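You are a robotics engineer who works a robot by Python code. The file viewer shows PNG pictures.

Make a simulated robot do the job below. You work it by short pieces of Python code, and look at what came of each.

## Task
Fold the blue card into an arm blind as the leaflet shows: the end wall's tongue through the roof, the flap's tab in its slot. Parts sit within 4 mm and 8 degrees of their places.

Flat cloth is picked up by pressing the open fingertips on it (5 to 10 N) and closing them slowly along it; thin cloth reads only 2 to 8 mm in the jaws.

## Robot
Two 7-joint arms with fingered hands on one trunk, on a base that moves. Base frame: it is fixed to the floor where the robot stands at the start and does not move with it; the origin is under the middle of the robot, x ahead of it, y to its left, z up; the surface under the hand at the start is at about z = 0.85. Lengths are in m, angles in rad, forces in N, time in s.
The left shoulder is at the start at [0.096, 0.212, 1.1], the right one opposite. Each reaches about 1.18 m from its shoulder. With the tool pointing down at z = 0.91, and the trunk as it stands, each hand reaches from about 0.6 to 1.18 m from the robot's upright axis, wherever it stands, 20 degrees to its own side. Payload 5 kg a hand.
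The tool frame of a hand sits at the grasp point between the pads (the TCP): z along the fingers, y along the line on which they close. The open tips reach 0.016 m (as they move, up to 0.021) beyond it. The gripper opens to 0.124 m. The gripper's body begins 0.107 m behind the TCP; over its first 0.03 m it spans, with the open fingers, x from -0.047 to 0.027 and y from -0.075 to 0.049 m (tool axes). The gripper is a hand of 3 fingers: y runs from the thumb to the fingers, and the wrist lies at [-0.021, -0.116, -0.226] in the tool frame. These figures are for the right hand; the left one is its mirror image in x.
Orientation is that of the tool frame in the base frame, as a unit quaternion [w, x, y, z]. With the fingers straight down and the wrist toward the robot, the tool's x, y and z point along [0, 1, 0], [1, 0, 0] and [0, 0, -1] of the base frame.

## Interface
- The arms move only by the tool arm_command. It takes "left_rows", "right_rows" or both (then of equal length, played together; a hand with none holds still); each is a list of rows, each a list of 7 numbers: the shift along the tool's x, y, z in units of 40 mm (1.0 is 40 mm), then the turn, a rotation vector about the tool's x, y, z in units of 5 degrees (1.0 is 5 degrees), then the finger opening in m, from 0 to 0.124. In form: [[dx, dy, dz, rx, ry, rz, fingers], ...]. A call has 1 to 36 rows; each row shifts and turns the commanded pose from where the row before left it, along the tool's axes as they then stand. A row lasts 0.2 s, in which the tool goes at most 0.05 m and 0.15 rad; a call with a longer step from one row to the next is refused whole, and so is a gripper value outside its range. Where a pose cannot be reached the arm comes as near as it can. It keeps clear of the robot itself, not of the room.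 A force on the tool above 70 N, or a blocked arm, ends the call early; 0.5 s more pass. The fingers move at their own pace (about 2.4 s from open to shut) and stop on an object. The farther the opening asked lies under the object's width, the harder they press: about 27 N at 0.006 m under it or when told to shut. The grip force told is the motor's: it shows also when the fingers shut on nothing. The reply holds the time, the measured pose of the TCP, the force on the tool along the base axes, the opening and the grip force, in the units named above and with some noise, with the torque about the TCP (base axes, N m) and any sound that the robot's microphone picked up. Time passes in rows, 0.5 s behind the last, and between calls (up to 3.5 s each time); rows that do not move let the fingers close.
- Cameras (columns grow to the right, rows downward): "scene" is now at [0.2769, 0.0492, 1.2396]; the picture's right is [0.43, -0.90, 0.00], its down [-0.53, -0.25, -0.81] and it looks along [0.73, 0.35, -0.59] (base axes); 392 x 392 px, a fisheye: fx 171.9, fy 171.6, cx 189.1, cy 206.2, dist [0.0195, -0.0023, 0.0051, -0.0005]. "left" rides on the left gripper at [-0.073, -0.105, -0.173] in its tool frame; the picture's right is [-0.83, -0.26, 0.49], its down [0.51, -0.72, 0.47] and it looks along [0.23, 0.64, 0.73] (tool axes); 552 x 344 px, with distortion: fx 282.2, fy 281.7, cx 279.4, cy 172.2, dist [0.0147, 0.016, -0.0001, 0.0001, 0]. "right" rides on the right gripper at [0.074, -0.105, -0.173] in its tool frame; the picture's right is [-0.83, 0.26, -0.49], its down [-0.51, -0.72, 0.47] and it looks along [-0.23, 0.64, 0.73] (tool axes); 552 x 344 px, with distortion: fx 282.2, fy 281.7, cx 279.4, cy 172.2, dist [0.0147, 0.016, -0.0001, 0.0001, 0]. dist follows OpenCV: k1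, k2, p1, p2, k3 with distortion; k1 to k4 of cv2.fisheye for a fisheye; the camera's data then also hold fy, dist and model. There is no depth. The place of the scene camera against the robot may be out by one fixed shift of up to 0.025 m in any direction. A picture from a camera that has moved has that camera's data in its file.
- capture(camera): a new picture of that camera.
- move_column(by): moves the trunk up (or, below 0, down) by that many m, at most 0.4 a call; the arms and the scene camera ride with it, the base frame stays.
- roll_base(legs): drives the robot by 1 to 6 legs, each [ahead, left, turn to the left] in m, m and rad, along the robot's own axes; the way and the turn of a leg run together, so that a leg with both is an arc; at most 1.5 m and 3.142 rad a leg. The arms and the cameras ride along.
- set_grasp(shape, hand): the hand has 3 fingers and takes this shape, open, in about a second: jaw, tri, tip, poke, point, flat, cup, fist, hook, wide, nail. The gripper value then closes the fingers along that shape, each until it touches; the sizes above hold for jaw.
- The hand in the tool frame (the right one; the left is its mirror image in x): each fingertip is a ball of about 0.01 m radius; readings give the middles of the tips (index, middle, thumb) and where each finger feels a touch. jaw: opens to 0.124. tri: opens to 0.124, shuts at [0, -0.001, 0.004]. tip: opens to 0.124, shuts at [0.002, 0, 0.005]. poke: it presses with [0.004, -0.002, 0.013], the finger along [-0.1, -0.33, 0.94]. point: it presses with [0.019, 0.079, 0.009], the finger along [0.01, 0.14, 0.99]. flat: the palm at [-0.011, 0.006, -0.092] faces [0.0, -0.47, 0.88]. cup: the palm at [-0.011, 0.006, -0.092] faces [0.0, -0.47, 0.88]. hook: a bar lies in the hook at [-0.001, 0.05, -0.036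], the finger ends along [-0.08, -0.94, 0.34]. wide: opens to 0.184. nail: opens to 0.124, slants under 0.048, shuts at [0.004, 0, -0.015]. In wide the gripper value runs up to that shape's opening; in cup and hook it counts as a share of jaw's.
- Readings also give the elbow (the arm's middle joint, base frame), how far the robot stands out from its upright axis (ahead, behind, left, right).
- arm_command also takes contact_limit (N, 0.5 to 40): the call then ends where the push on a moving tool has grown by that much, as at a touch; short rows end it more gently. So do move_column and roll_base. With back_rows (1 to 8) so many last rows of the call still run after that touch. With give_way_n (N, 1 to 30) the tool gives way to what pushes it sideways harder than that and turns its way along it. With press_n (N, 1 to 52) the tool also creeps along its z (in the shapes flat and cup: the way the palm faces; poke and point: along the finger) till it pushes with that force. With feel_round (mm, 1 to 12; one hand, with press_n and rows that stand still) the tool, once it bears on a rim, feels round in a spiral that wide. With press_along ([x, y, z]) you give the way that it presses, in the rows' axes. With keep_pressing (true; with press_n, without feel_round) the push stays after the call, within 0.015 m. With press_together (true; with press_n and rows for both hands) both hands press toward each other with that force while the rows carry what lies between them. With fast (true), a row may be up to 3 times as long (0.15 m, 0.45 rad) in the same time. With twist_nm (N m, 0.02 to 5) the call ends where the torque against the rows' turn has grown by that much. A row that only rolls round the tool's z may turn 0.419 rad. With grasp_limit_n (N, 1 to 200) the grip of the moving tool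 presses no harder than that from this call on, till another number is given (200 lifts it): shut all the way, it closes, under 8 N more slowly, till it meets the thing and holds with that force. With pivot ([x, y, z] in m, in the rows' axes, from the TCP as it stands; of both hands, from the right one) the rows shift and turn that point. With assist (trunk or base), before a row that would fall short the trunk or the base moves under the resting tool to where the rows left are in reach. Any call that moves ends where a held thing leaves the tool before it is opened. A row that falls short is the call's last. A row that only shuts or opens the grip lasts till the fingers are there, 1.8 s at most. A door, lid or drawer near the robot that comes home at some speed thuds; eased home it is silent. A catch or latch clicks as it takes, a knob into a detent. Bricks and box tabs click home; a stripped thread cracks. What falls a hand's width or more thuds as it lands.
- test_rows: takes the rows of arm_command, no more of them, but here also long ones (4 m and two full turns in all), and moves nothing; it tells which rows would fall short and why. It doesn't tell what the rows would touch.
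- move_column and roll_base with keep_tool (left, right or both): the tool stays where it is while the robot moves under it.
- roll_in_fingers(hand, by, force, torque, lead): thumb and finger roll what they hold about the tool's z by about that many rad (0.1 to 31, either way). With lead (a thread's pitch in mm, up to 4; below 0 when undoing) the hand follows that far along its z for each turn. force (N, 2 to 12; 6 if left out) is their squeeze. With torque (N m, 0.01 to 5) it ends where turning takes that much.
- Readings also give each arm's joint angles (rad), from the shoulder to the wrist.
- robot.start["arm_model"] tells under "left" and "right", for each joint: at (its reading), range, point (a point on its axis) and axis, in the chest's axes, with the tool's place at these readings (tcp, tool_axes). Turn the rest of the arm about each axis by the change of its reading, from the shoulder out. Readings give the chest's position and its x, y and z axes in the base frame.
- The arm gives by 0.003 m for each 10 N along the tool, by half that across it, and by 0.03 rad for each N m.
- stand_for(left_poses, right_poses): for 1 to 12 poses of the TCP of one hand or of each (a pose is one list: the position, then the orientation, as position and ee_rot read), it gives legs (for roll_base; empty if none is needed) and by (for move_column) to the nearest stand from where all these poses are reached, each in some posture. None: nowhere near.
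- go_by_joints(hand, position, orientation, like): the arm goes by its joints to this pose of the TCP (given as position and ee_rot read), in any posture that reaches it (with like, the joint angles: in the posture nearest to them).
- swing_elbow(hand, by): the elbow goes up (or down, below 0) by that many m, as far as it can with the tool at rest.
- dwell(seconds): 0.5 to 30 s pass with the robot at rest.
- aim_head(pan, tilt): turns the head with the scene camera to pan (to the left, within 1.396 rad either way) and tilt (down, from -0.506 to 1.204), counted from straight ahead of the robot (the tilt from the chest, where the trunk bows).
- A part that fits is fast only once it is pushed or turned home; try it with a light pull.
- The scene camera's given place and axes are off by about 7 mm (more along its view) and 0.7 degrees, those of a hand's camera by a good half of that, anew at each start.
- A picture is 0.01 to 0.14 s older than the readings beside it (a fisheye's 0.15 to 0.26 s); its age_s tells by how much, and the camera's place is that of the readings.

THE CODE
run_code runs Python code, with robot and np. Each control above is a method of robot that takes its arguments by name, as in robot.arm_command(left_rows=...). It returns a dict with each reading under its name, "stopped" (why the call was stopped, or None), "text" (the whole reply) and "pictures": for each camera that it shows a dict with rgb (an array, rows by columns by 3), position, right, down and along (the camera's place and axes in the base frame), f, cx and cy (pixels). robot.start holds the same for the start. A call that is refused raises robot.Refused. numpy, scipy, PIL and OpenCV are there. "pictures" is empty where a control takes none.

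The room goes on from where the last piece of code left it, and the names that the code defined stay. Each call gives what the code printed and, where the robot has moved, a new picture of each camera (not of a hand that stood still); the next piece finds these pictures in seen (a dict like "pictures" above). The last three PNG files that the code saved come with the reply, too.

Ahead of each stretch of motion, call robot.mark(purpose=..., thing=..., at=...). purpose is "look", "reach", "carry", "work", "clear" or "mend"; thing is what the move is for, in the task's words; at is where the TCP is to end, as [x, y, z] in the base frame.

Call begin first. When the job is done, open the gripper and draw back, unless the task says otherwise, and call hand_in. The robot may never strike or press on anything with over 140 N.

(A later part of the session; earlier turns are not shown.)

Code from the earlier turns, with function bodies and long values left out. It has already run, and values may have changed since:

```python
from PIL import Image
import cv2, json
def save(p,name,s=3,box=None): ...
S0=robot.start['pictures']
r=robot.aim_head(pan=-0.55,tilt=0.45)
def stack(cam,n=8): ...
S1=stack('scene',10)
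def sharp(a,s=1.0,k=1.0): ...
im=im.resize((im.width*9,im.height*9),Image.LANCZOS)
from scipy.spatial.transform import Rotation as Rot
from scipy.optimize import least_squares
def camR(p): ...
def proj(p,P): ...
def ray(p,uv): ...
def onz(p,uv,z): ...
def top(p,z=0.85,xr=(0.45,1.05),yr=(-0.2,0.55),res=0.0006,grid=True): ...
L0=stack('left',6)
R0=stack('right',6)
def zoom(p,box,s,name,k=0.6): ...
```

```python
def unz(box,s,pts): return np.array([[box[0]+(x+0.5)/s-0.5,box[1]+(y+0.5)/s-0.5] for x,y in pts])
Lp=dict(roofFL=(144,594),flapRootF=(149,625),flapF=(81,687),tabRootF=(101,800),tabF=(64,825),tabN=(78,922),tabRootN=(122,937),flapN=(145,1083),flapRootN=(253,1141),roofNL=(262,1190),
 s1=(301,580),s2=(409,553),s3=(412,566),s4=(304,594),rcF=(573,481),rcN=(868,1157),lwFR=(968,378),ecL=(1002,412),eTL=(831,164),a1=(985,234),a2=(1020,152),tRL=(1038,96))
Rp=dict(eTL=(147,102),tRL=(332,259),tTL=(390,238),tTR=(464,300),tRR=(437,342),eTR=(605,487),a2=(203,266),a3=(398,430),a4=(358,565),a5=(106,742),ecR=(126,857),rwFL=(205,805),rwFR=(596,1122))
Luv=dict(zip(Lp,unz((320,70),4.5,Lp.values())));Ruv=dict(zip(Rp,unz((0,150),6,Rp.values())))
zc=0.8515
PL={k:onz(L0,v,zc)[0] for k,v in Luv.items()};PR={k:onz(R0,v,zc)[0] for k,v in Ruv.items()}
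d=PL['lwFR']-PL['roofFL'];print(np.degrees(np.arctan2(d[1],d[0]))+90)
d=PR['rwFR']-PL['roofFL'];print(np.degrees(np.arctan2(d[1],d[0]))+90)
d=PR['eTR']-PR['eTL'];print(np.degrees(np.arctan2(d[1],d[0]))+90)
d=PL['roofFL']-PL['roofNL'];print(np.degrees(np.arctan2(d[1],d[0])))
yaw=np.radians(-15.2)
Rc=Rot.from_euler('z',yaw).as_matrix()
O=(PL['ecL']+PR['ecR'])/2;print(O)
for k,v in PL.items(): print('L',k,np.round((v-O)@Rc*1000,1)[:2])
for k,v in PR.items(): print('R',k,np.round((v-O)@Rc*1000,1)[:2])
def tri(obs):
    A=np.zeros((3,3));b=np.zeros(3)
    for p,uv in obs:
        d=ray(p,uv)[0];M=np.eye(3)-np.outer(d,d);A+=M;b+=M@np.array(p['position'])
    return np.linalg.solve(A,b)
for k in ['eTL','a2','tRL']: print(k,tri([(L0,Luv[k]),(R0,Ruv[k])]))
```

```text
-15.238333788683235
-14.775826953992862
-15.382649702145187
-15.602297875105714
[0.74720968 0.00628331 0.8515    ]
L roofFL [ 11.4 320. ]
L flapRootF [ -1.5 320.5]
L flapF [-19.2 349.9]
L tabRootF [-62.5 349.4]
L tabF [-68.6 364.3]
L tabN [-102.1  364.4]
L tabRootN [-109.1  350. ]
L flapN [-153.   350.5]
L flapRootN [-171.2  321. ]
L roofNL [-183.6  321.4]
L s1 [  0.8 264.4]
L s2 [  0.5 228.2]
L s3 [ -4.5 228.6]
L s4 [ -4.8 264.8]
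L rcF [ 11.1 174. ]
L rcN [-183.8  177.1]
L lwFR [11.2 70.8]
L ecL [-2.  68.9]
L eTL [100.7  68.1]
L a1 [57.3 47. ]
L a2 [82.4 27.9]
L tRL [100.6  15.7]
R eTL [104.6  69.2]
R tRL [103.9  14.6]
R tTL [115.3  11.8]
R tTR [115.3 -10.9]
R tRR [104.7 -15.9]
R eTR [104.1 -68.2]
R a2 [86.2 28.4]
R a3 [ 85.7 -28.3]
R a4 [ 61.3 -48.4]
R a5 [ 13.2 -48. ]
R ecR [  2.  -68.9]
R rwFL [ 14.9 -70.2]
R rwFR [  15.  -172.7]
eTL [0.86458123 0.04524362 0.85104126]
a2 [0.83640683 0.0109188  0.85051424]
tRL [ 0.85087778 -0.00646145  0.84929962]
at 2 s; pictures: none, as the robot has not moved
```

```python
AM=robot.start['arm_model']
ST=dict(r)   # last readings
def fk(h,q,st=None,pts=False):
    st=st or ST
    m=AM[h];R=np.eye(3);t=np.zeros(3);P=[];A=[]
    for i in range(7):
        p=np.array(m['point'][i]);a=np.array(m['axis'][i]);a=a/np.linalg.norm(a)
        P.append(R@p+t);A.append(R@a)
        Ri=Rot.from_rotvec(a*(q[i]-m['at'][i])).as_matrix()
        t=t+R@(p-Ri@p);R=R@Ri
    C=np.array(st['chest axes']).T;c=np.array(st['chest position'])
    tcp=c+C@(R@np.array(m['tcp'])+t);T=C@R@np.array(m['tool_axes']).T
    if pts: return tcp,T,[c+C@p for p in P],[C@a for a in A]
    return tcp,T
for h in ['left','right']:
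    p,T,P,A=fk(h,ST[h+'_joint angles'],pts=True);print(h,p,np.round(T,3),np.round(P,3))
# scene camera calibration on card corners
def card(a,b,z=0): return O*[1,1,0]+Rc@np.array([a,b,0])/1000+[0,0,0.85+z/1000]
s1=unz((0,225),8,[(243,327),(1193,229),(1259,602),(708,173),(967,135),(958,641),(586,665),(351,664),(466,314),(672,296)])
c1=[(13,320.5),(13,-173),(-182,-173),(102.5,68.5),(102.5,-68.5),(-182,-71),(-182,71),(-182,175.5),(13,175),(13,70.5)]
s0=unz((0,0),3,[(920,720),(878,855),(767,602),(859,643),(781,801),(654,726),(574,684),(661,600),(482,629)])
c0=[(13,-173),(-182,-173),(102.5,68.5),(102.5,-68.5),(-182,-71),(-182,71),(-182,175.5),(13,175),(-182,321)]
def fixs(p,x):
    q=dict(p);R=camR(p);R2=Rot.from_rotvec(x[3:6]).as_matrix()@R
    q['right'],q['down'],q['along']=R2;q['position']=np.array(p['position'])+x[:3]+R.T@x[6:9];return q
def res(x):
    return np.r_[(proj(fixs(S1,x),[card(*c,1.5) for c in c1])-s1).ravel(),(proj(fixs(S0['scene'],x),[card(*c,1.5) for c in c0])-s0).ravel(),x[:3]/0.015*0.4,x[3:6]/0.012*0.4,x[6:9]/0.006*0.4]
o=least_squares(res,np.zeros(9));XS=o.x;print(np.round(XS,4),np.round(o.fun,1))
S1c=fixs(S1,XS)
def tocard(P): return (np.array(P)-O*[1,1,0]-[0,0,0.85])@Rc*1000
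for n,uv in dict(leafNL=(548,873),leafNR=(886,765),leafBaseL=(505,745),box=(482,724),edge1=(300,950),edge2=(600,895),edge3=(800,826)).items():
    print(n,np.round(tocard(onz(S1c,np.array(uv)/3-0.33,0.85)[0])))
for n,uv in dict(slot1=(1127,358),slot2=(1150,357),slot3=(1160,455),slot4=(1137,458)).items():
    print(n,np.round(tocard(onz(S1c,unz((0,225),8,[uv]),0.8515)[0]),1))
S0c=fixs(S0['scene'],XS)
print('leaf top',tocard(tri([(S1c,np.array([500,541])/3),(S0c,np.array([1100,560])/3)])))
print('rig top',tocard(tri([(S1c,np.array([490,470])/3),(S0c,np.array([1080,473])/3)])))
print('corner',tocard(onz(S0c,np.array([438,622])/3,0.85)[0]), tocard(onz(L0,np.array([683,686])/2,0.85)[0]))
```

```text
left [0.70844902 0.35132284 1.11373485] [[-0.     1.    -0.001]
 [ 1.     0.    -0.   ]
 [-0.    -0.001 -1.   ]] [[0.097 0.128 1.1  ]
 [0.097 0.212 1.1  ]
 [0.181 0.32  1.059]
 [0.401 0.566 0.99 ]
 [0.481 0.52  1.102]
 [0.593 0.373 1.339]
 [0.626 0.373 1.295]]
right [ 0.79857804 -0.23742812  1.15162874] [[ 0.001  1.     0.   ]
 [ 1.    -0.    -0.001]
 [-0.001  0.    -1.   ]] [[ 0.097 -0.128  1.1  ]
 [ 0.097 -0.212  1.1  ]
 [ 0.2   -0.312  1.094]
 [ 0.459 -0.526  1.104]
 [ 0.55  -0.455  1.193]
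 [ 0.683 -0.259  1.377]
 [ 0.716 -0.259  1.333]]
[-0.0134  0.0041 -0.0032  0.016  -0.0031 -0.006  -0.0052  0.0024 -0.0016] [-0.1  0.  -0.2 -0.2 -0.2 -0.6 -0.1 -0.2 -0.1  0.4  0.4  0.  -0.2  0.4
 -0.1  0.5  1.  -0.2 -0.4 -0.1  0.1 -0.1 -0.3 -0.9  0.1  0.3  0.2  0.1
 -0.  -0.1 -0.4  1.1 -0.9 -0.6  2.3  0.7 -0.7 -0.4 -0.4  0.1 -0.1  0.5
 -0.1 -0.2 -0.3  0.2 -0.1]
leafNL [-170. -247.    0.]
leafNR [-175. -674.    0.]
leafBaseL [  24. -245.    0.]
box [  72. -224.    0.]
edge1 [-212.  -14.    0.]
edge2 [-207. -285.    0.]
edge3 [-206. -507.    0.]
slot1 [ -59.5 -139.2    1.5]
slot2 [ -60.9 -148.4    1.5]
slot3 [-112.  -147.5    1.5]
slot4 [-111.7 -138.8    1.5]
leaf top [  -9.27388673 -253.08358982  259.41017485]
rig top [ 314.57519696 -292.40779884  269.93536786]
corner [-208.04351208  370.03013457    0.        ] [-190.94031697  372.82817609    0.        ]
at 2 s; pictures: none, as the robot has not moved
```

```python
def ik(h,p,T,q0,st=None,w=0.02):
    rg=np.array(AM[h]['range']);mid=rg.mean(1);half=(rg[:,1]-rg[:,0])/2
    def f(q):
        pp,TT=fk(h,q,st)
        return np.r_[(pp-p)*100,Rot.from_matrix(TT@T.T).as_rotvec()*20,w*(q-q0),0.05*((q-mid)/half)**4]
    o=least_squares(f,np.clip(q0,rg[:,0]+1e-3,rg[:,1]-1e-3),bounds=(rg[:,0],rg[:,1]))
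    pp,TT,P,A=fk(h,o.x,st,True)
    return o.x,np.linalg.norm(pp-p),np.linalg.norm(Rot.from_matrix(TT@T.T).as_rotvec()),P
T0=np.array([[0,1,0],[1,0,0],[0,0,-1.]])
def ori(yaw=0,pitch=0,roll=0):
    # card frame. yaw about z (deg, + left); pitch: fingers swing forward (toward tool y); roll: fingers swing to the hand's left
    return Rc@Rot.from_euler('z',yaw,degrees=True).as_matrix()@Rot.from_euler('x',roll,degrees=True).as_matrix()@Rot.from_euler('y',-pitch,degrees=True).as_matrix()@T0
def chk(h,seq,st=None,q0=None):
    q=np.array(ST[h+'_joint angles']) if q0 is None else q0
    for n,c,o in seq:
        q,e,er,P=ik(h,card(*c),ori(*o),q,st)
        print(h[0],n,np.round(q,2),'err %.3f %.2f'%(e,er),'elbow',np.round(tocard(P[3])),'wrist',np.round(tocard(P[5])))
    return q
Ls=[('hold',(-120,10,15),(-30,25,0)),('hold2',(-120,10,15),(-45,30,0)),('lwall',(-180,165,10),(-20,0,0)),('lwall90',(-180,70,95),(-20,0,0)),('roof',(-150,0,120),(-60,10,0)),('roof2',(-100,0,120),(-90,0,0))]
Rs=[('end',(95,0,10),(0,0,0)),('end120',(-60,0,90),(0,0,0)),('end y30',(95,0,10),(30,0,0)),('rwall',(-175,-165,10),(45,0,0)),('rwall90',(-170,-60,95),(45,0,0)),('hold',(-130,-10,15),(20,30,0)),('flap',(-85,-110,110),(60,10,0))]
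for dx,dz in [(0,0),(-0.12,0),(-0.12,0.1)]:
    st=dict(ST);st['chest position']=np.array(ST['chest position'])+[dx,0,dz];print('shift',dx,dz)
    chk('left',Ls,st);chk('right',Rs,st)
```

```text
shift 0 0
l hold [ 1.12  0.75 -0.52  2.36  0.83 -1.09  0.27] err 0.000 0.00 elbow [-569.  382.  -54.] wrist [-283.  129.  170.]
l hold2 [ 1.1   0.8  -0.49  2.25  1.22 -0.9  -0.13] err 0.000 0.00 elbow [-587.  396.  -42.] wrist [-256.  176.  152.]
l lwall [ 1.35  1.1  -0.63  2.29  1.17 -1.31  0.37] err 0.000 0.00 elbow [-617.  476.   93.] wrist [-281.  225.  236.]
l lwall90 [ 1.8   0.99 -0.93  2.36  1.23 -1.43  0.66] err 0.000 0.00 elbow [-516.  469.  160.] wrist [-281.  130.  321.]
l roof [ 1.75  0.86 -0.87  2.17  1.62 -1.2  -0.11] err 0.000 0.00 elbow [-473.  443.  131.] wrist [-208.  143.  322.]
l roof2 [ 1.98  0.68 -1.09  1.84  1.92 -1.45 -0.68] err 0.000 0.00 elbow [-381.  396.  185.] wrist [-79. 116. 345.]
r end [ 2.18  0.5  -1.59  1.72 -2.23  1.5  -1.63] err 0.000 0.00 elbow [ -97. -458.  244.] wrist [-21. -21. 236.]
r end120 [ 2.45  0.49 -1.7   2.06 -2.    1.62 -1.32] err 0.000 0.00 elbow [-109. -457.  359.] wrist [-176.  -21.  316.]
r end y30 [ 2.24  0.6  -1.67  1.73 -2.08  1.11 -2.12] err 0.000 0.00 elbow [-107. -504.  269.] wrist [  5. -76. 236.]
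r rwall [ 1.62  0.99 -0.98  2.51 -2.16  1.45 -2.29] err 0.002 0.01 elbow [-227. -686.  111.] wrist [-237. -261.  236.]
r rwall90 [ 2.12  0.76 -1.3   2.39 -2.02  1.45 -2.06] err 0.000 0.00 elbow [-134. -579.  234.] wrist [-237. -157.  321.]
r hold [ 2.38  0.47 -2.03  2.44 -2.83  1.69 -1.11] err 0.000 0.00 elbow [-100. -449.  317.] wrist [-323. -103.  152.]
r flap [ 2.29  1.04 -1.53  2.28 -1.87  0.92 -2.54] err 0.000 0.00 elbow [-205. -691.  279.] wrist [-143. -253.  312.]
shift -0.12 0
l hold [ 1.26  0.63 -0.54  2.06  0.92 -1.06  0.08] err 0.000 0.00 elbow [-614.  322.  -51.] wrist [-283.  129.  170.]
l hold2 [ 1.25  0.64 -0.5   1.94  1.31 -0.98 -0.34] err 0.000 0.00 elbow [-620.  324.  -52.] wrist [-256.  176.  152.]
l lwall [ 1.5   0.92 -0.72  1.98  1.16 -1.33  0.21] err 0.000 0.00 elbow [-647.  418.   76.] wrist [-281.  225.  235.]
l lwall90 [ 1.84  0.86 -0.97  2.06  1.22 -1.39  0.47] err 0.000 0.00 elbow [-579.  412.  153.] wrist [-281.  130.  321.]
l roof [ 1.81  0.73 -0.9   1.85  1.64 -1.25 -0.31] err 0.000 0.00 elbow [-532.  378.  130.] wrist [-208.  143.  322.]
l roof2 [ 2.05  0.55 -1.14  1.46  1.93 -1.52 -0.9 ] err 0.000 0.00 elbow [-446.  320.  205.] wrist [-79. 116. 345.]
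r end [ 2.16  0.36 -1.55  1.32 -2.22  1.36 -1.86] err 0.000 0.00 elbow [-207. -424.  236.] wrist [-21. -21. 236.]
r end120 [ 2.38  0.44 -1.67  1.75 -2.05  1.53 -1.55] err 0.000 0.00 elbow [-216. -462.  331.] wrist [-176.  -21.  316.]
r end y30 [ 2.23  0.45 -1.66  1.33 -1.95  1.   -2.38] err 0.000 0.00 elbow [-209. -463.  263.] wrist [  5. -76. 236.]
r rwall [ 2.17  0.99 -1.58  2.23 -2.07  1.09 -2.29] err 0.000 0.00 elbow [-303. -701.  243.] wrist [-242. -262.  236.]
r rwall90 [ 2.26  0.74 -1.49  2.1  -1.96  1.23 -2.23] err 0.000 0.00 elbow [-245. -598.  280.] wrist [-237. -157.  321.]
r hold [ 2.28  0.55 -1.9   2.19 -2.86  1.45 -1.32] err 0.000 0.00 elbow [-218. -515.  277.] wrist [-323. -103.  152.]
r flap [ 2.26  0.91 -1.52  1.97 -1.76  0.87 -2.77] err 0.000 0.00 elbow [-283. -672.  273.] wrist [-143. -253.  312.]
shift -0.12 0.1
l hold [ 1.12  0.63 -0.58  1.99  0.87 -0.9  -0.01] err 0.000 0.00 elbow [-656.  310.   16.] wrist [-283.  129.  170.]
l hold2 [ 1.12  0.63 -0.53  1.87  1.32 -0.86 -0.5 ] err 0.000 0.00 elbow [-655.  310.   16.] wrist [-256.  176.  152.]
l lwall [ 1.29  0.87 -0.65  1.95  1.03 -1.25  0.14] err 0.000 0.00 elbow [-672.  394.  113.] wrist [-281.  225.  235.]
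l lwall90 [ 1.57  0.83 -0.87  2.07  1.04 -1.35  0.41] err 0.000 0.00 elbow [-602.  396.  170.] wrist [-281.  130.  321.]
l roof [ 1.6   0.71 -0.83  1.86  1.52 -1.22 -0.39] err 0.000 0.00 elbow [-556.  364.  158.] wrist [-208.  143.  322.]
l roof2 [ 1.89  0.55 -1.11  1.48  1.81 -1.47 -0.96] err 0.000 0.00 elbow [-459.  318.  240.] wrist [-79. 116. 346.]
r end [ 2.06  0.35 -1.61  1.28 -2.3   1.26 -1.8 ] err 0.000 0.00 elbow [-210. -418.  288.] wrist [-21. -21. 236.]
r end120 [ 2.27  0.43 -1.74  1.76 -2.18  1.45 -1.48] err 0.000 0.00 elbow [-209. -459.  379.] wrist [-176.  -21.  316.]
r end y30 [ 2.14  0.43 -1.74  1.3  -2.03  0.88 -2.32] err 0.000 0.00 elbow [-209. -454.  322.] wrist [  5. -76. 236.]
r rwall [ 2.04  0.97 -1.67  2.2  -2.28  0.99 -2.23] err 0.000 0.00 elbow [-302. -696.  301.] wrist [-242. -262.  236.]
r rwall90 [ 2.16  0.74 -1.6   2.11 -2.14  1.13 -2.17] err 0.000 0.00 elbow [-245. -600.  336.] wrist [-237. -157.  321.]
r hold [ 2.59  0.17 -2.52  2.11 -2.86  1.32 -0.65] err 0.000 0.00 elbow [-238. -351.  510.] wrist [-323. -103.  152.]
r flap [ 2.39  0.89 -1.91  1.98 -1.9   0.59 -2.63] err 0.000 0.00 elbow [-281. -664.  405.] wrist [-143. -253.  312.]
at 2 s; pictures: none, as the robot has not moved
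```

```python
for n,uv in dict(chair1=(262,808),chair2=(153,885),chair3=(214,725),corner=(388,600),leg=(538,893),wall=(200,705),door=(440,628)).items():
    print(n,np.round(onz(S0c,np.array(uv)/3,0.0)[0],2))
def stand(a,b,dz=0,hd=None):
    st=dict(ST);p=card(a,b,0);Rz=Rc if hd is None else Rot.from_euler('z',hd).as_matrix()
    st['chest position']=np.array([p[0],p[1],0])+Rz@np.array([0.078,0,1.1116+dz]);st['chest axes']=(Rz@np.array([[0.8145,0,-0.5802],[0,1,0],[0.5802,0,0.8145]]).T).T
    return st
for a,b,dz in [(-830,0,0),(-830,0,0.1)]:
    st=stand(a,b,dz);print('stand',a,b,dz,card(a,b))
    chk('left',Ls,st);chk('right',Rs,st);print();chk('right',Rs,st,np.array([1.738,0.86,-0.342,1.958,1.042,-1.9,0.565]))
```

```text
chair1 [0.5  1.18 0.  ]
chair2 [0.08 1.29 0.  ]
chair3 [0.62 1.63 0.  ]
corner [1.52 1.52 0.  ]
leg [0.69 0.34 0.  ]
wall [0.65 1.79 0.  ]
door [1.46 1.18 0.  ]
stand -830 0 0 [-0.05375401  0.22390032  0.85      ]
l hold [ 1.29  0.61 -0.71  2.24  0.48 -1.22  0.57] err 0.000 0.00 elbow [-463.  467.  -51.] wrist [-283.  129.  170.]
l hold2 [ 1.29  0.72 -0.72  2.18  0.78 -0.89  0.31] err 0.000 0.00 elbow [-483.  511.  -27.] wrist [-256.  176.  152.]
l lwall [ 1.6   0.99 -0.92  2.27  0.96 -1.41  0.77] err 0.000 0.00 elbow [-486.  597.  110.] wrist [-281.  225.  236.]
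l lwall90 [ 2.03  0.83 -1.21  2.24  1.08 -1.48  1.  ] err 0.000 0.00 elbow [-392.  543.  206.] wrist [-281.  130.  321.]
l roof [ 1.93  0.77 -1.09  2.06  1.39 -1.11  0.2 ] err 0.000 0.00 elbow [-379.  524.  173.] wrist [-208.  143.  322.]
l roof2 [ 2.02  0.59 -1.13  1.67  1.78 -1.36 -0.52] err 0.000 0.00 elbow [-324.  453.  196.] wrist [-79. 116. 345.]
r end [ 2.12  0.42 -1.49  1.44 -2.2   1.28 -2.06] err 0.000 0.00 elbow [-286. -376.  221.] wrist [-21. -21. 236.]
r end120 [ 2.31  0.57 -1.58  1.9  -2.08  1.44 -1.78] err 0.000 0.00 elbow [-317. -441.  301.] wrist [-176.  -21.  316.]
r end y30 [ 2.2   0.48 -1.62  1.39 -1.83  0.94 -2.66] err 0.000 0.00 elbow [-295. -401.  254.] wrist [  5. -76. 236.]
r rwall [ 2.18  1.12 -1.59  2.16 -1.79  0.93 -2.81] err 0.000 0.00 elbow [-494. -626.  246.] wrist [-242. -262.  236.]
r rwall90 [ 2.25  0.89 -1.47  2.14 -1.77  1.1  -2.62] err 0.000 0.00 elbow [-409. -562.  273.] wrist [-237. -157.  321.]
r hold [ 1.61  0.78 -1.16  2.3  -2.86  1.21 -2.04] err 0.002 0.04 elbow [-423. -525.   64.] wrist [-316. -106.  162.]
r flap [ 2.47  0.96 -1.78  1.99 -1.57  0.71 -3.  ] err 0.009 0.14 elbow [-444. -585.  326.] wrist [-176. -232.  310.]

r end [ 1.83  0.34 -1.05  1.44  0.66 -1.49  0.87] err 0.000 0.00 elbow [-297. -343.  107.] wrist [-21. -21. 235.]
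r end120 [ 2.16  0.56 -1.39  1.9   0.97 -1.56  1.28] err 0.000 0.00 elbow [-312. -437.  242.] wrist [-176.  -21.  315.]
r end y30 [ 2.01  0.46 -1.32  1.39  1.14 -1.11  0.41] err 0.000 0.00 elbow [-298. -395.  181.] wrist [  5. -76. 235.]
r rwall [ 1.89  1.1  -1.25  2.16  1.31 -1.06  0.29] err 0.000 0.00 elbow [-495. -622.  187.] wrist [-242. -262.  235.]
r rwall90 [ 2.05  0.87 -1.24  2.14  1.32 -1.23  0.49] err 0.000 0.00 elbow [-402. -554.  215.] wrist [-237. -157.  320.]
r hold [ 1.6   0.78 -1.17  2.31  0.21 -1.22  1.12] err 0.000 0.00 elbow [-426. -524.   59.] wrist [-323. -103.  152.]
r flap [ 1.73  0.82 -0.82  1.89  1.49 -1.23 -0.13] err 0.000 0.00 elbow [-416. -544.  119.] wrist [-143. -253.  312.]
stand -830 0 0.1 [-0.05375401  0.22390032  0.85      ]
l hold [ 1.1   0.6  -0.72  2.17  0.35 -1.05  0.51] err 0.000 0.00 elbow [-521.  461.    0.] wrist [-283.  129.  170.]
l hold2 [ 1.16  0.73 -0.78  2.1   0.68 -0.72  0.27] err 0.000 0.00 elbow [-522.  513.   44.] wrist [-256.  176.  152.]
l lwall [ 1.35  0.96 -0.87  2.24  0.77 -1.32  0.72] err 0.000 0.00 elbow [-520.  587.  143.] wrist [-281.  225.  236.]
l lwall90 [ 1.75  0.82 -1.14  2.25  0.86 -1.46  0.96] err 0.000 0.00 elbow [-413.  539.  214.] wrist [-281.  130.  321.]
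l roof [ 1.73  0.77 -1.07  2.07  1.24 -1.05  0.15] err 0.000 0.00 elbow [-402.  524.  203.] wrist [-208.  143.  322.]
l roof2 [ 1.86  0.6  -1.12  1.69  1.67 -1.3  -0.57] err 0.000 0.00 elbow [-340.  455.  232.] wrist [-79. 116. 345.]
r end [ 2.02  0.41 -1.55  1.41 -2.3   1.17 -2.  ] err 0.000 0.00 elbow [-290. -371.  274.] wrist [-21. -21. 236.]
r end120 [ 2.2   0.57 -1.66  1.91 -2.23  1.36 -1.71] err 0.000 0.00 elbow [-314. -441.  352.] wrist [-176.  -21.  316.]
r end y30 [ 2.13  0.46 -1.73  1.36 -1.9   0.79 -2.61] err 0.000 0.00 elbow [-293. -393.  319.] wrist [  5. -76. 236.]
r rwall [ 2.15  1.09 -1.79  2.13 -1.97  0.75 -2.75] err 0.000 0.00 elbow [-484. -620.  332.] wrist [-242. -262.  236.]
r rwall90 [ 2.21  0.9  -1.67  2.15 -1.94  0.93 -2.55] err 0.000 0.00 elbow [-410. -564.  354.] wrist [-237. -157.  321.]
r hold [ 0.8   0.24 -0.35  2.21 -2.86  1.11 -3.  ] err 0.006 0.11 elbow [-617. -314. -103.] wrist [-306. -133.  155.]
r flap [ 2.69  0.84 -2.31  1.98 -1.57  0.3  -3.  ] err 0.007 0.11 elbow [-427. -551.  491.] wrist [-172. -238.  309.]

r end [ 1.67  0.31 -0.99  1.41  0.51 -1.41  0.84] err 0.000 0.00 elbow [-323. -331.  137.] wrist [-21. -21. 235.]
r end120 [ 1.94  0.56 -1.34  1.91  0.78 -1.55  1.27] err 0.000 0.00 elbow [-323. -435.  251.] wrist [-176.  -21.  315.]
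r end y30 [ 1.86  0.45 -1.28  1.36  1.02 -1.03  0.39] err 0.000 0.00 elbow [-310. -387.  216.] wrist [  5. -76. 235.]
r rwall [ 1.7   1.08 -1.26  2.13  1.15 -0.95  0.28] err 0.000 0.00 elbow [-505. -618.  241.] wrist [-242. -262.  235.]
r rwall90 [ 1.86  0.87 -1.25  2.15  1.14 -1.15  0.48] err 0.000 0.00 elbow [-416. -556.  253.] wrist [-237. -157.  320.]
r hold [ 1.34  0.74 -1.11  2.23  0.01 -1.1   1.08] err 0.000 0.00 elbow [-477. -512.   79.] wrist [-323. -103.  152.]
r flap [ 1.53  0.81 -0.78  1.9   1.38 -1.15 -0.21] err 0.000 0.00 elbow [-444. -540.  158.] wrist [-143. -253.  312.]
at 2 s; pictures: none, as the robot has not moved
```

```python
def brief(r):
    global ST
    ST=dict(ST);ST.update({k:v for k,v in r.items() if k not in('pictures',)})
    print('t',r.get('time_s'),'stopped:',r['stopped'])
    for h in ['left','right']:
        print(' ',h,'card',np.round(tocard(r[h+'_position']),1),'F',np.round(np.array(r[h+'_force'])@Rc,1),'gap',r[h+'_finger_gap'],'grip',r[h+'_gripper_force'],'q',np.round(r[h+'_joint angles'],2))
    known=('time_s','left_position','left_ee_rot','left_force','left_wrist_torque','left_finger_gap','left_gripper_force','left_shape','left_joint angles','left_elbow','right_position','right_ee_rot','right_force','right_wrist_torque','right_finger_gap','right_gripper_force','right_shape','right_joint angles','right_elbow','trunk travel','robot x','stands out','chest','head pan')
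    for l in r['text'].split('\n'):
        if not l.startswith(known): print('  |',l)
tgt=card(-865,25)[:2];x0,y0,h0=ST['robot x, y, heading'];th=yaw-h0
d=tgt-[x0,y0];m=h0+th/2
leg=np.array([[np.cos(m),np.sin(m)],[-np.sin(m),np.cos(m)]])@d*(th/2)/np.sin(th/2)
print(tgt,leg,th)
robot.mark(purpose="reach", thing="blue card", at=card(-65,-212,302).tolist())
r=robot.roll_base(legs=[[float(leg[0]),float(leg[1]),float(th)]]);brief(r);print(r['robot x, y, heading'])
r=robot.aim_head(pan=-0.1,tilt=0.6);brief(r)
S2=stack('scene',8);save(S2,'a.png',3)
```

```text
[-0.08097486  0.25720236] [-0.11649928  0.24589789] -0.2712900463031381
t 4.9 stopped: None
  left card [-157.3  376.5  263.5] F [-0.   0.9  0.2] gap 0.1234 grip 0.1 q [ 1.74  0.86 -0.34  1.96  1.04 -1.99  0.56]
  right card [ -70.1 -212.2  302.5] F [-0.2  0.4 -0.7] gap 0.1241 grip 0.1 q [ 2.14  0.77 -0.87  1.74 -2.03  1.8  -2.4 ]
  | left_fingertips: [[-0.0088, 0.0709, 0.0037], [0.0158, 0.0708, 0.0049], [-0.0005, -0.0714, 0.0009]]
  | right_fingertips: [[0.0091, 0.0712, 0.0042], [-0.0161, 0.0719, 0.0051], [-0.0003, -0.0721, 0.0018]]
[-0.0803, 0.2602, -0.275]
t 6.2 stopped: None
  left card [-157.3  376.1  263.6] F [-1.1 -0.2  0.3] gap 0.1234 grip 0.1 q [ 1.74  0.86 -0.34  1.96  1.04 -1.99  0.56]
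  right card [ -70.2 -212.6  302.3] F [ 0.9  0.6 -0.4] gap 0.1241 grip 0.2 q [ 2.14  0.77 -0.87  1.74 -2.03  1.8  -2.4 ]
  | left_fingertips: [[-0.0088, 0.0709, 0.0037], [0.0158, 0.0708, 0.0049], [-0.0005, -0.0714, 0.0009]]
  | right_fingertips: [[0.0091, 0.0712, 0.0042], [-0.0161, 0.0719, 0.0051], [-0.0003, -0.0721, 0.0018]]
at 6 s; pictures: scene, right, left, a.png
```

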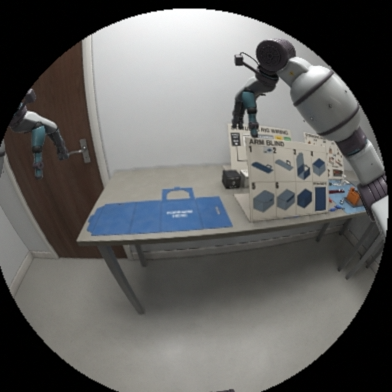

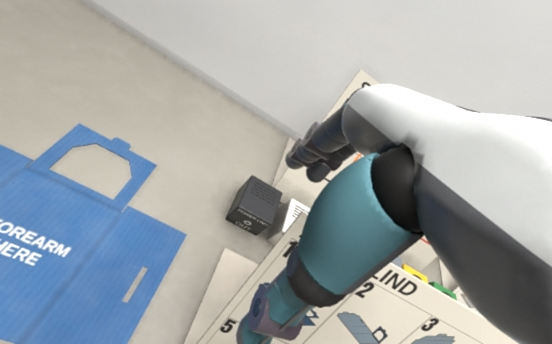

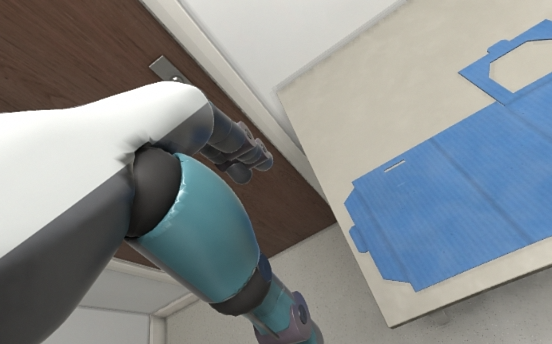

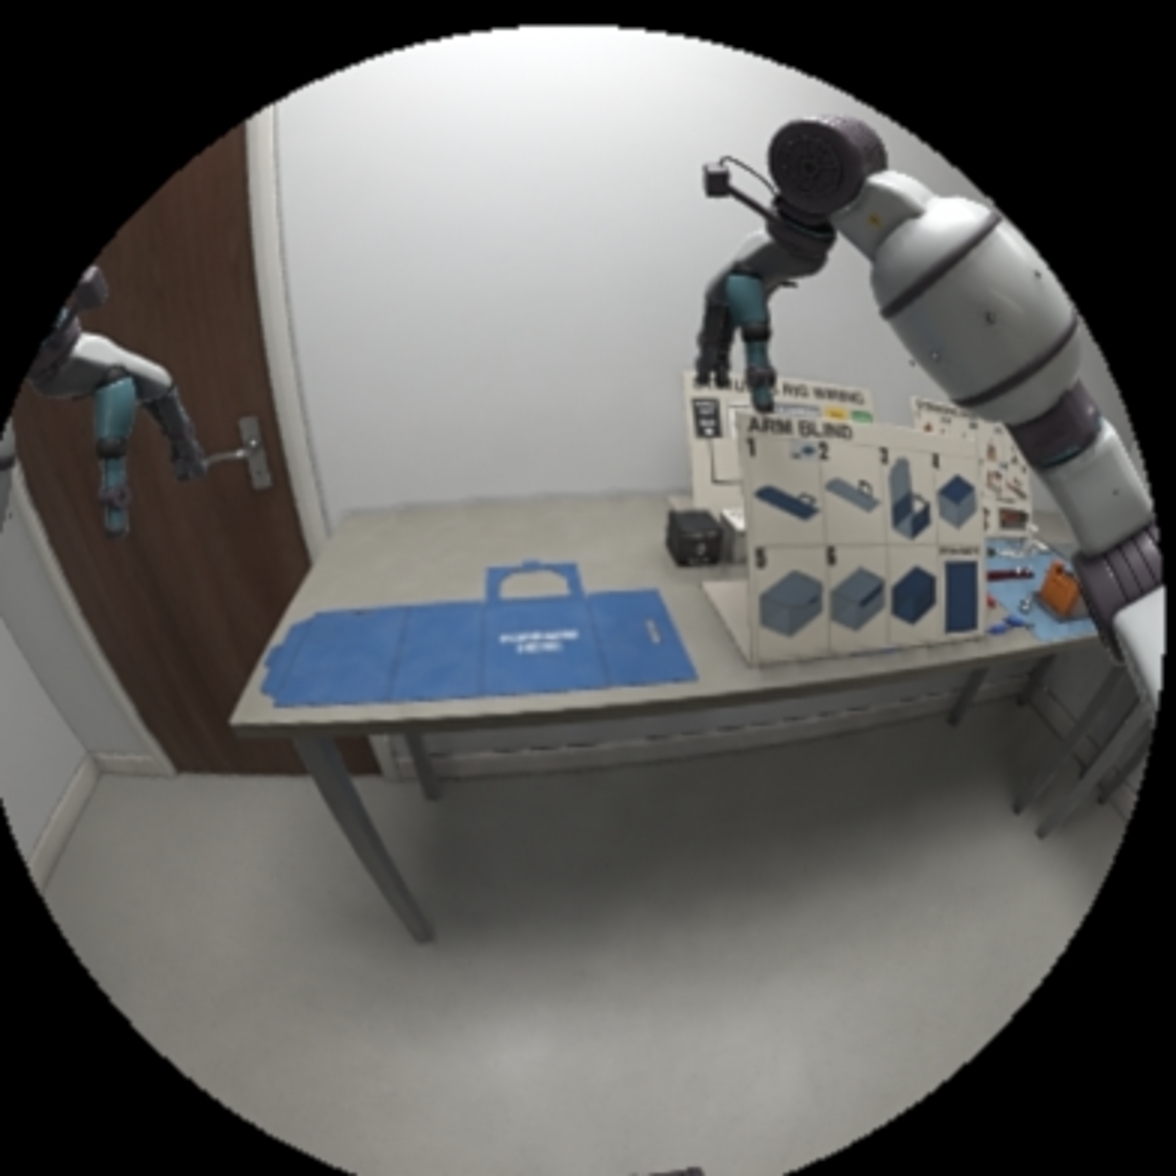

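```python
L1=stack('left',6);R1=stack('right',6)
def topc(p,z=1.5,ar=(-230,140),br=(-260,400),res=0.5):
    A,B=np.meshgrid(np.arange(ar[1],ar[0],-res),np.arange(br[1],br[0],-res),indexing='ij')
    P=np.stack([A,B,np.full_like(A,z)],-1)/1000@Rc.T+O*[1,1,0]+[0,0,0.85]
    uv=np.nan_to_num(proj(p,P),nan=-10).astype(np.float32)
    im=cv2.remap(p['rgb'],uv[...,0],uv[...,1],cv2.INTER_CUBIC)
    for a in np.arange(np.ceil(ar[0]/50)*50,ar[1],50):
        i=int((ar[1]-a)/res);cv2.putText(im,'%d'%a,(2,i+4),0,0.4,(255,0,0),1)
        for b in np.arange(np.ceil(br[0]/50)*50,br[1],50):
            j=int((br[1]-b)/res);cv2.drawMarker(im,(j,i),(255,0,0),0,6,1);cv2.putText(im,'%d'%b,(j-10,12),0,0.4,(255,0,0),1)
    return im
Image.fromarray(topc(L1)).save('a.png');Image.fromarray(topc(R1)).save('b.png')
zoom(S2,(243,135,335,225),12,'c.png',1.0)
```

```text
at 6 s; pictures: a.png, b.png, c.png
```

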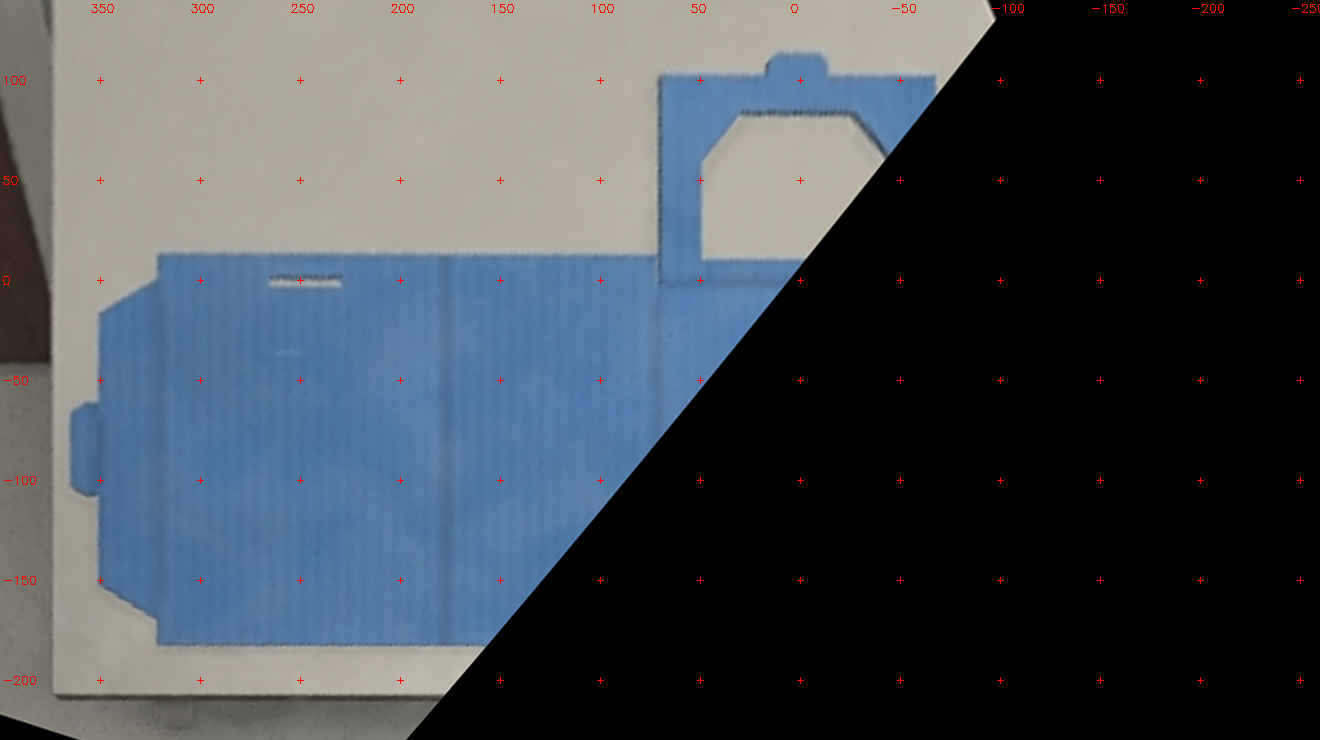

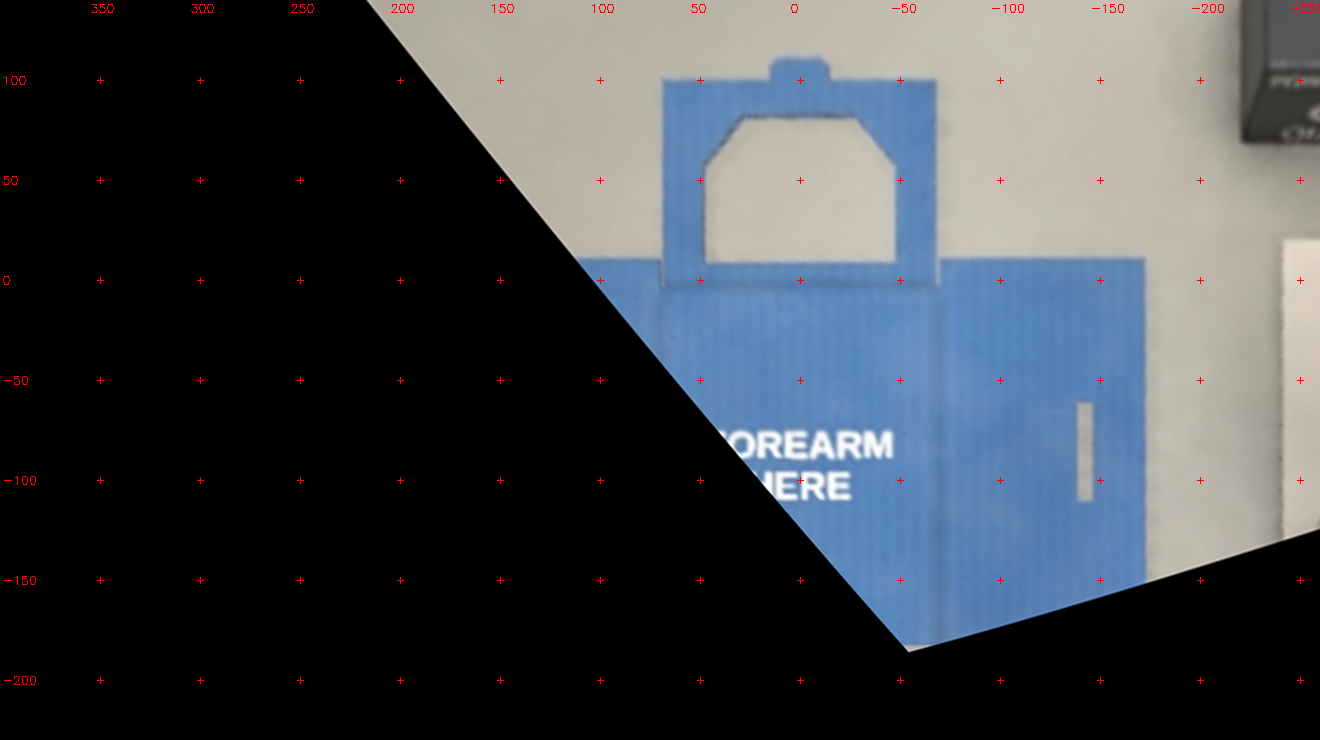

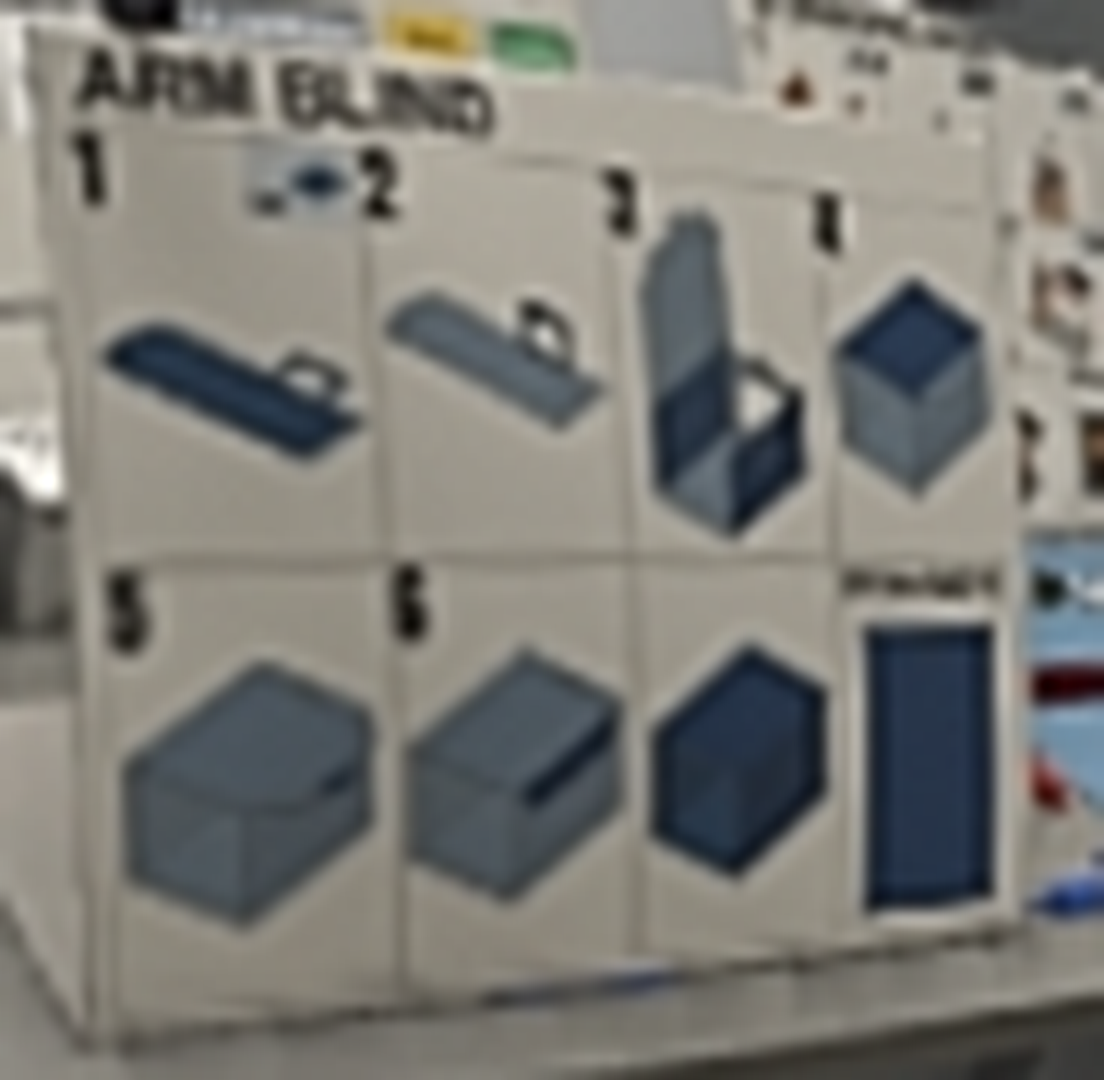

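```python
print(ST['chest position'],ST['chest axes'])
qn=np.array(ST['right_joint angles']);print(fk('right',qn)[0],ST['right_position'])
for tgt,o in [((90,0,120),(0,0,0)),((90,0,200),(0,0,0)),((60,-20,200),(10,15,0))]:
    q1,e,er,P=ik('right',card(*tgt),ori(*o),np.array([1.83,0.34,-1.05,1.44,0.66,-1.49,0.87]));print(tgt,np.round(q1,2),e)
    p0=fk('right',qn)[0];p1=card(*tgt)
    for s in np.linspace(0,1,9):
        p,T,P,A=fk('right',qn+(q1-qn)*s,pts=True)
        u=(p1-p0)/np.linalg.norm(p1-p0);dd=np.linalg.norm((p-p0)-((p-p0)@u)*u)
        print('  ',np.round(tocard(p)),'off %.2f'%dd,'cam',np.round(tocard(p+T@[0.074,-0.105,-0.173])),'wr',np.round(tocard(P[5])),'el',np.round(tocard(P[3])))
```

```text
[-0.0042, 0.2395, 1.1127] [[0.7848, -0.2176, -0.5802], [0.2672, 0.9636, 0.0], [0.5591, -0.155, 0.8145]]
[ 0.62411256 -0.18097385  1.15272874] [0.6237, -0.1805, 1.1523]
(90, 0, 120) [ 2.09  0.38 -1.19  1.33  0.9  -1.46  0.85] 8.988337308875427e-08
   [ -70. -213.  303.] off 0.00 cam [-174. -138.  476.] wr [-186. -234.  528.] el [-410. -500.  255.]
   [-66. -51. 333.] off 0.14 cam [-149. -103.  525.] wr [-158. -211.  509.] el [-395. -481.  251.]
   [-76.  55. 427.] off 0.28 cam [-101. -111.  562.] wr [-132. -186.  488.] el [-380. -462.  246.]
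   [-44.  77. 532.] off 0.36 cam [ -32. -138.  543.] wr [-108. -160.  467.] el [-366. -441.  242.]
   [ 42.  40. 577.] off 0.38 cam [  21. -140.  462.] wr [ -87. -134.  444.] el [-354. -420.  237.]
   [143.  -8. 524.] off 0.35 cam [  28. -101.  367.] wr [ -68. -106.  420.] el [-343. -399.  232.]
   [199. -32. 392.] off 0.27 cam [ -0. -34. 309.] wr [-51. -78. 396.] el [-333. -377.  228.]
   [178. -24. 238.] off 0.14 cam [-22.  29. 297.] wr [-37. -50. 371.] el [-324. -354.  223.]
   [ 90.  -0. 120.] off 0.00 cam [-15.  74. 293.] wr [-26. -21. 345.] el [-316. -331.  218.]
(90, 0, 200) [ 2.2   0.36 -1.19  1.27  0.97 -1.51  0.82] 1.2161321431241164e-07
   [ -70. -213.  303.] off 0.00 cam [-174. -138.  476.] wr [-186. -234.  528.] el [-410. -500.  255.]
   [-67. -49. 344.] off 0.13 cam [-151. -103.  535.] wr [-159. -211.  518.] el [-394. -480.  256.]
   [-78.  56. 451.] off 0.27 cam [-106. -113.  582.] wr [-134. -187.  506.] el [-379. -459.  257.]
   [-47.  74. 569.] off 0.37 cam [ -37. -142.  573.] wr [-111. -161.  494.] el [-364. -438.  259.]
   [ 39.  32. 624.] off 0.40 cam [  17. -144.  502.] wr [ -90. -134.  481.] el [-351. -416.  261.]
   [141. -19. 579.] off 0.36 cam [  26. -103.  417.] wr [ -71. -107.  467.] el [-340. -393.  263.]
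   [198. -41. 454.] off 0.27 cam [  0. -35. 369.] wr [-54. -79. 454.] el [-329. -370.  265.]
   [178. -29. 308.] off 0.14 cam [-21.  29. 366.] wr [-39. -50. 440.] el [-320. -346.  267.]
   [ 90.  -0. 200.] off 0.00 cam [-15.  74. 373.] wr [-26. -21. 425.] el [-312. -322.  270.]
(60, -20, 200) [ 2.04  0.52 -1.06  1.61  0.79 -1.36  0.77] 7.079689859087233e-08
   [ -70. -213.  303.] off 0.00 cam [-174. -138.  476.] wr [-186. -234.  528.] el [-410. -500.  255.]
   [-77. -58. 335.] off 0.12 cam [-164. -106.  526.] wr [-171. -215.  512.] el [-400. -488.  249.]
   [-103.   44.  428.] off 0.26 cam [-134. -117.  568.] wr [-158. -195.  495.] el [-390. -475.  243.]
   [-96.  67. 538.] off 0.35 cam [ -80. -147.  561.] wr [-146. -175.  478.] el [-381. -463.  237.]
   [-33.  31. 601.] off 0.38 cam [ -31. -156.  495.] wr [-135. -155.  461.] el [-372. -450.  230.]
   [ 57. -18. 576.] off 0.34 cam [ -22. -126.  408.] wr [-125. -134.  443.] el [-364. -436.  224.]
   [124. -44. 470.] off 0.26 cam [-52. -69. 348.] wr [-117. -113.  425.] el [-357. -423.  217.]
   [126. -40. 327.] off 0.14 cam [-87. -13. 335.] wr [-110.  -92.  406.] el [-350. -409.  210.]
   [ 60. -20. 200.] off 0.00 cam [-97.  27. 340.] wr [-104.  -71.  388.] el [-343. -395.  203.]
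at 6 s; pictures: none, as the robot has not moved
```

```python
def quat(T):
    q=Rot.from_matrix(T).as_quat();return [float(q[3]),float(q[0]),float(q[1]),float(q[2])]
def rotm(q): return Rot.from_quat([q[1],q[2],q[3],q[0]]).as_matrix()
tgt=card(85,0,110);T=ori(0,0,0)
q1,e,er,P=ik('right',tgt,T,np.array([1.83,0.34,-1.05,1.44,0.66,-1.49,0.87]))
robot.mark(purpose="reach", thing="end wall", at=tgt.tolist())
try:
    r=robot.go_by_joints(hand='right',position=tgt.tolist(),orientation=quat(T),like=q1.tolist());brief(r)
except robot.Refused as ex: print('refused',ex)
```

```text
t 12.3 stopped: None
  left card [-156.7  376.6  266.2] F [0.3 0.8 0. ] gap 0.1234 grip 0.1 q [ 1.74  0.86 -0.34  1.96  1.04 -1.99  0.56]
  right card [ 84.7  -0.5 110. ] F [-0.4 -0.5  0. ] gap 0.1242 grip 0.2 q [ 2.05  0.38 -1.14  1.36  0.85 -1.48  0.85]
  | left_fingertips: [[-0.0088, 0.0709, 0.0037], [0.0158, 0.0708, 0.0049], [-0.0005, -0.0714, 0.0009]]
  | right_fingertips: [[0.0091, 0.0712, 0.0042], [-0.0161, 0.0719, 0.0051], [-0.0003, -0.0721, 0.0018]]
at 12 s; pictures: scene, right
```

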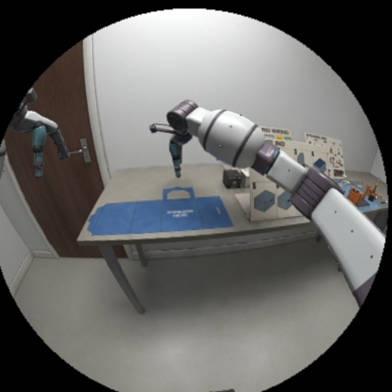

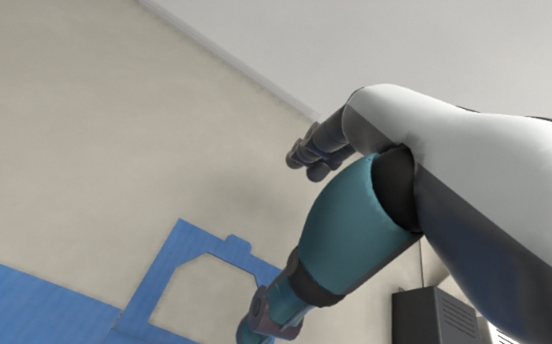

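```python
from scipy.spatial.transform import Slerp
from scipy.interpolate import PchipInterpolator
def pose(h): return np.array(ST[h+'_position'],float),rotm(ST[h+'_ee_rot'])
def torows(p,T,seq):
    rows=[]
    for p2,T2,g in seq:
        d=T.T@(p2-p)/0.04;rv=np.degrees(Rot.from_matrix(T.T@T2).as_rotvec())/5
        rows.append([float(x) for x in d]+[float(x) for x in rv]+[float(g)]);p,T=p2,T2
    return rows
def path(h,wps,n=None,v=0.035,w=0.11,ease=True,start=None):
    # wps: list of (pos(base), T, gap); smooth path through them from the present pose
    p,T=start or pose(h);g0=wps[0][2]
    Ps=[p]+[np.array(x[0]) for x in wps];Ts=[T]+[x[1] for x in wps];G=[g0]+[x[2] for x in wps]
    s=[0]
    for i in range(1,len(Ps)):
        s.append(s[-1]+max(np.linalg.norm(Ps[i]-Ps[i-1])/v,np.linalg.norm(Rot.from_matrix(Ts[i-1].T@Ts[i]).as_rotvec())/w,1e-3))
    s=np.array(s)
    n=n or max(1,int(np.ceil(s[-1]*(1.15 if ease else 1))))
    t=np.arange(1,n+1)/n
    if ease: t=t-0.45*np.sin(2*np.pi*t)/(2*np.pi)*0.8
    t=np.clip(t*s[-1],0,s[-1])
    PP=(PchipInterpolator(s,np.array(Ps)@Rc)(t))@Rc.T if len(Ps)>2 else np.array([np.interp(t,s,np.array(Ps)[:,k]) for k in range(3)]).T
    TT=Slerp(s,Rot.from_matrix(np.array(Ts)))(t).as_matrix()
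    return list(zip(PP,TT,np.interp(t,s,G)))
def go(left=None,right=None,test=False,**kw):
    a={}
    if left is not None: a['left_rows']=torows(*pose('left'),left)
    if right is not None: a['right_rows']=torows(*pose('right'),right)
    if test:
        r=robot.test_rows(**a);print(r['text']);return r
    r=robot.arm_command(**a,**kw);brief(r);return r
robot.mark(purpose="reach", thing="end wall", at=card(85,0,40).tolist())
r=robot.set_grasp(shape='nail',hand='right');brief(r)
robot.mark(purpose="reach", thing="blue card's floor", at=card(-120,10,15).tolist())
r=robot.set_grasp(shape='poke',hand='left');brief(r)
```

```text
t 13.2 stopped: None
  left card [-156.6  376.8  265.9] F [-0.6  0.7  0.1] gap 0.1234 grip 0.0 q [ 1.74  0.86 -0.34  1.96  1.04 -1.99  0.56]
  right card [ 84.6  -0.5 110.1] F [ 0.3 -0.3 -0.1] gap 0.119 grip 0.0 q [ 2.05  0.38 -1.14  1.36  0.85 -1.48  0.85]
  | left_fingertips: [[-0.0088, 0.0709, 0.0037], [0.0158, 0.0708, 0.0049], [-0.0005, -0.0714, 0.0009]]
  | right_fingertips: [[-0.0003, 0.0675, 0.0045], [-0.0132, -0.0046, -0.0503], [-0.0003, -0.0721, 0.0018]]
t 14.8 stopped: None
  left card [-156.8  377.   266.1] F [-0.4  0.7 -0.2] gap 0.0004 grip 0.0 q [ 1.74  0.86 -0.34  1.96  1.04 -1.99  0.56]
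  right card [ 84.6  -0.4 110.1] F [-0.2 -0.9  0.5] gap 0.119 grip 0.1 q [ 2.05  0.38 -1.14  1.36  0.85 -1.48  0.85]
  | left_fingertips: [[-0.0033, 0.0091, 0.0065], [0.0134, -0.0039, -0.0494], [-0.0142, -0.0024, -0.0439]]
  | right_fingertips: [[-0.0003, 0.0675, 0.0045], [-0.0129, -0.0047, -0.0558], [-0.0003, -0.0721, 0.0018]]
at 15 s; pictures: scene, right, left
```

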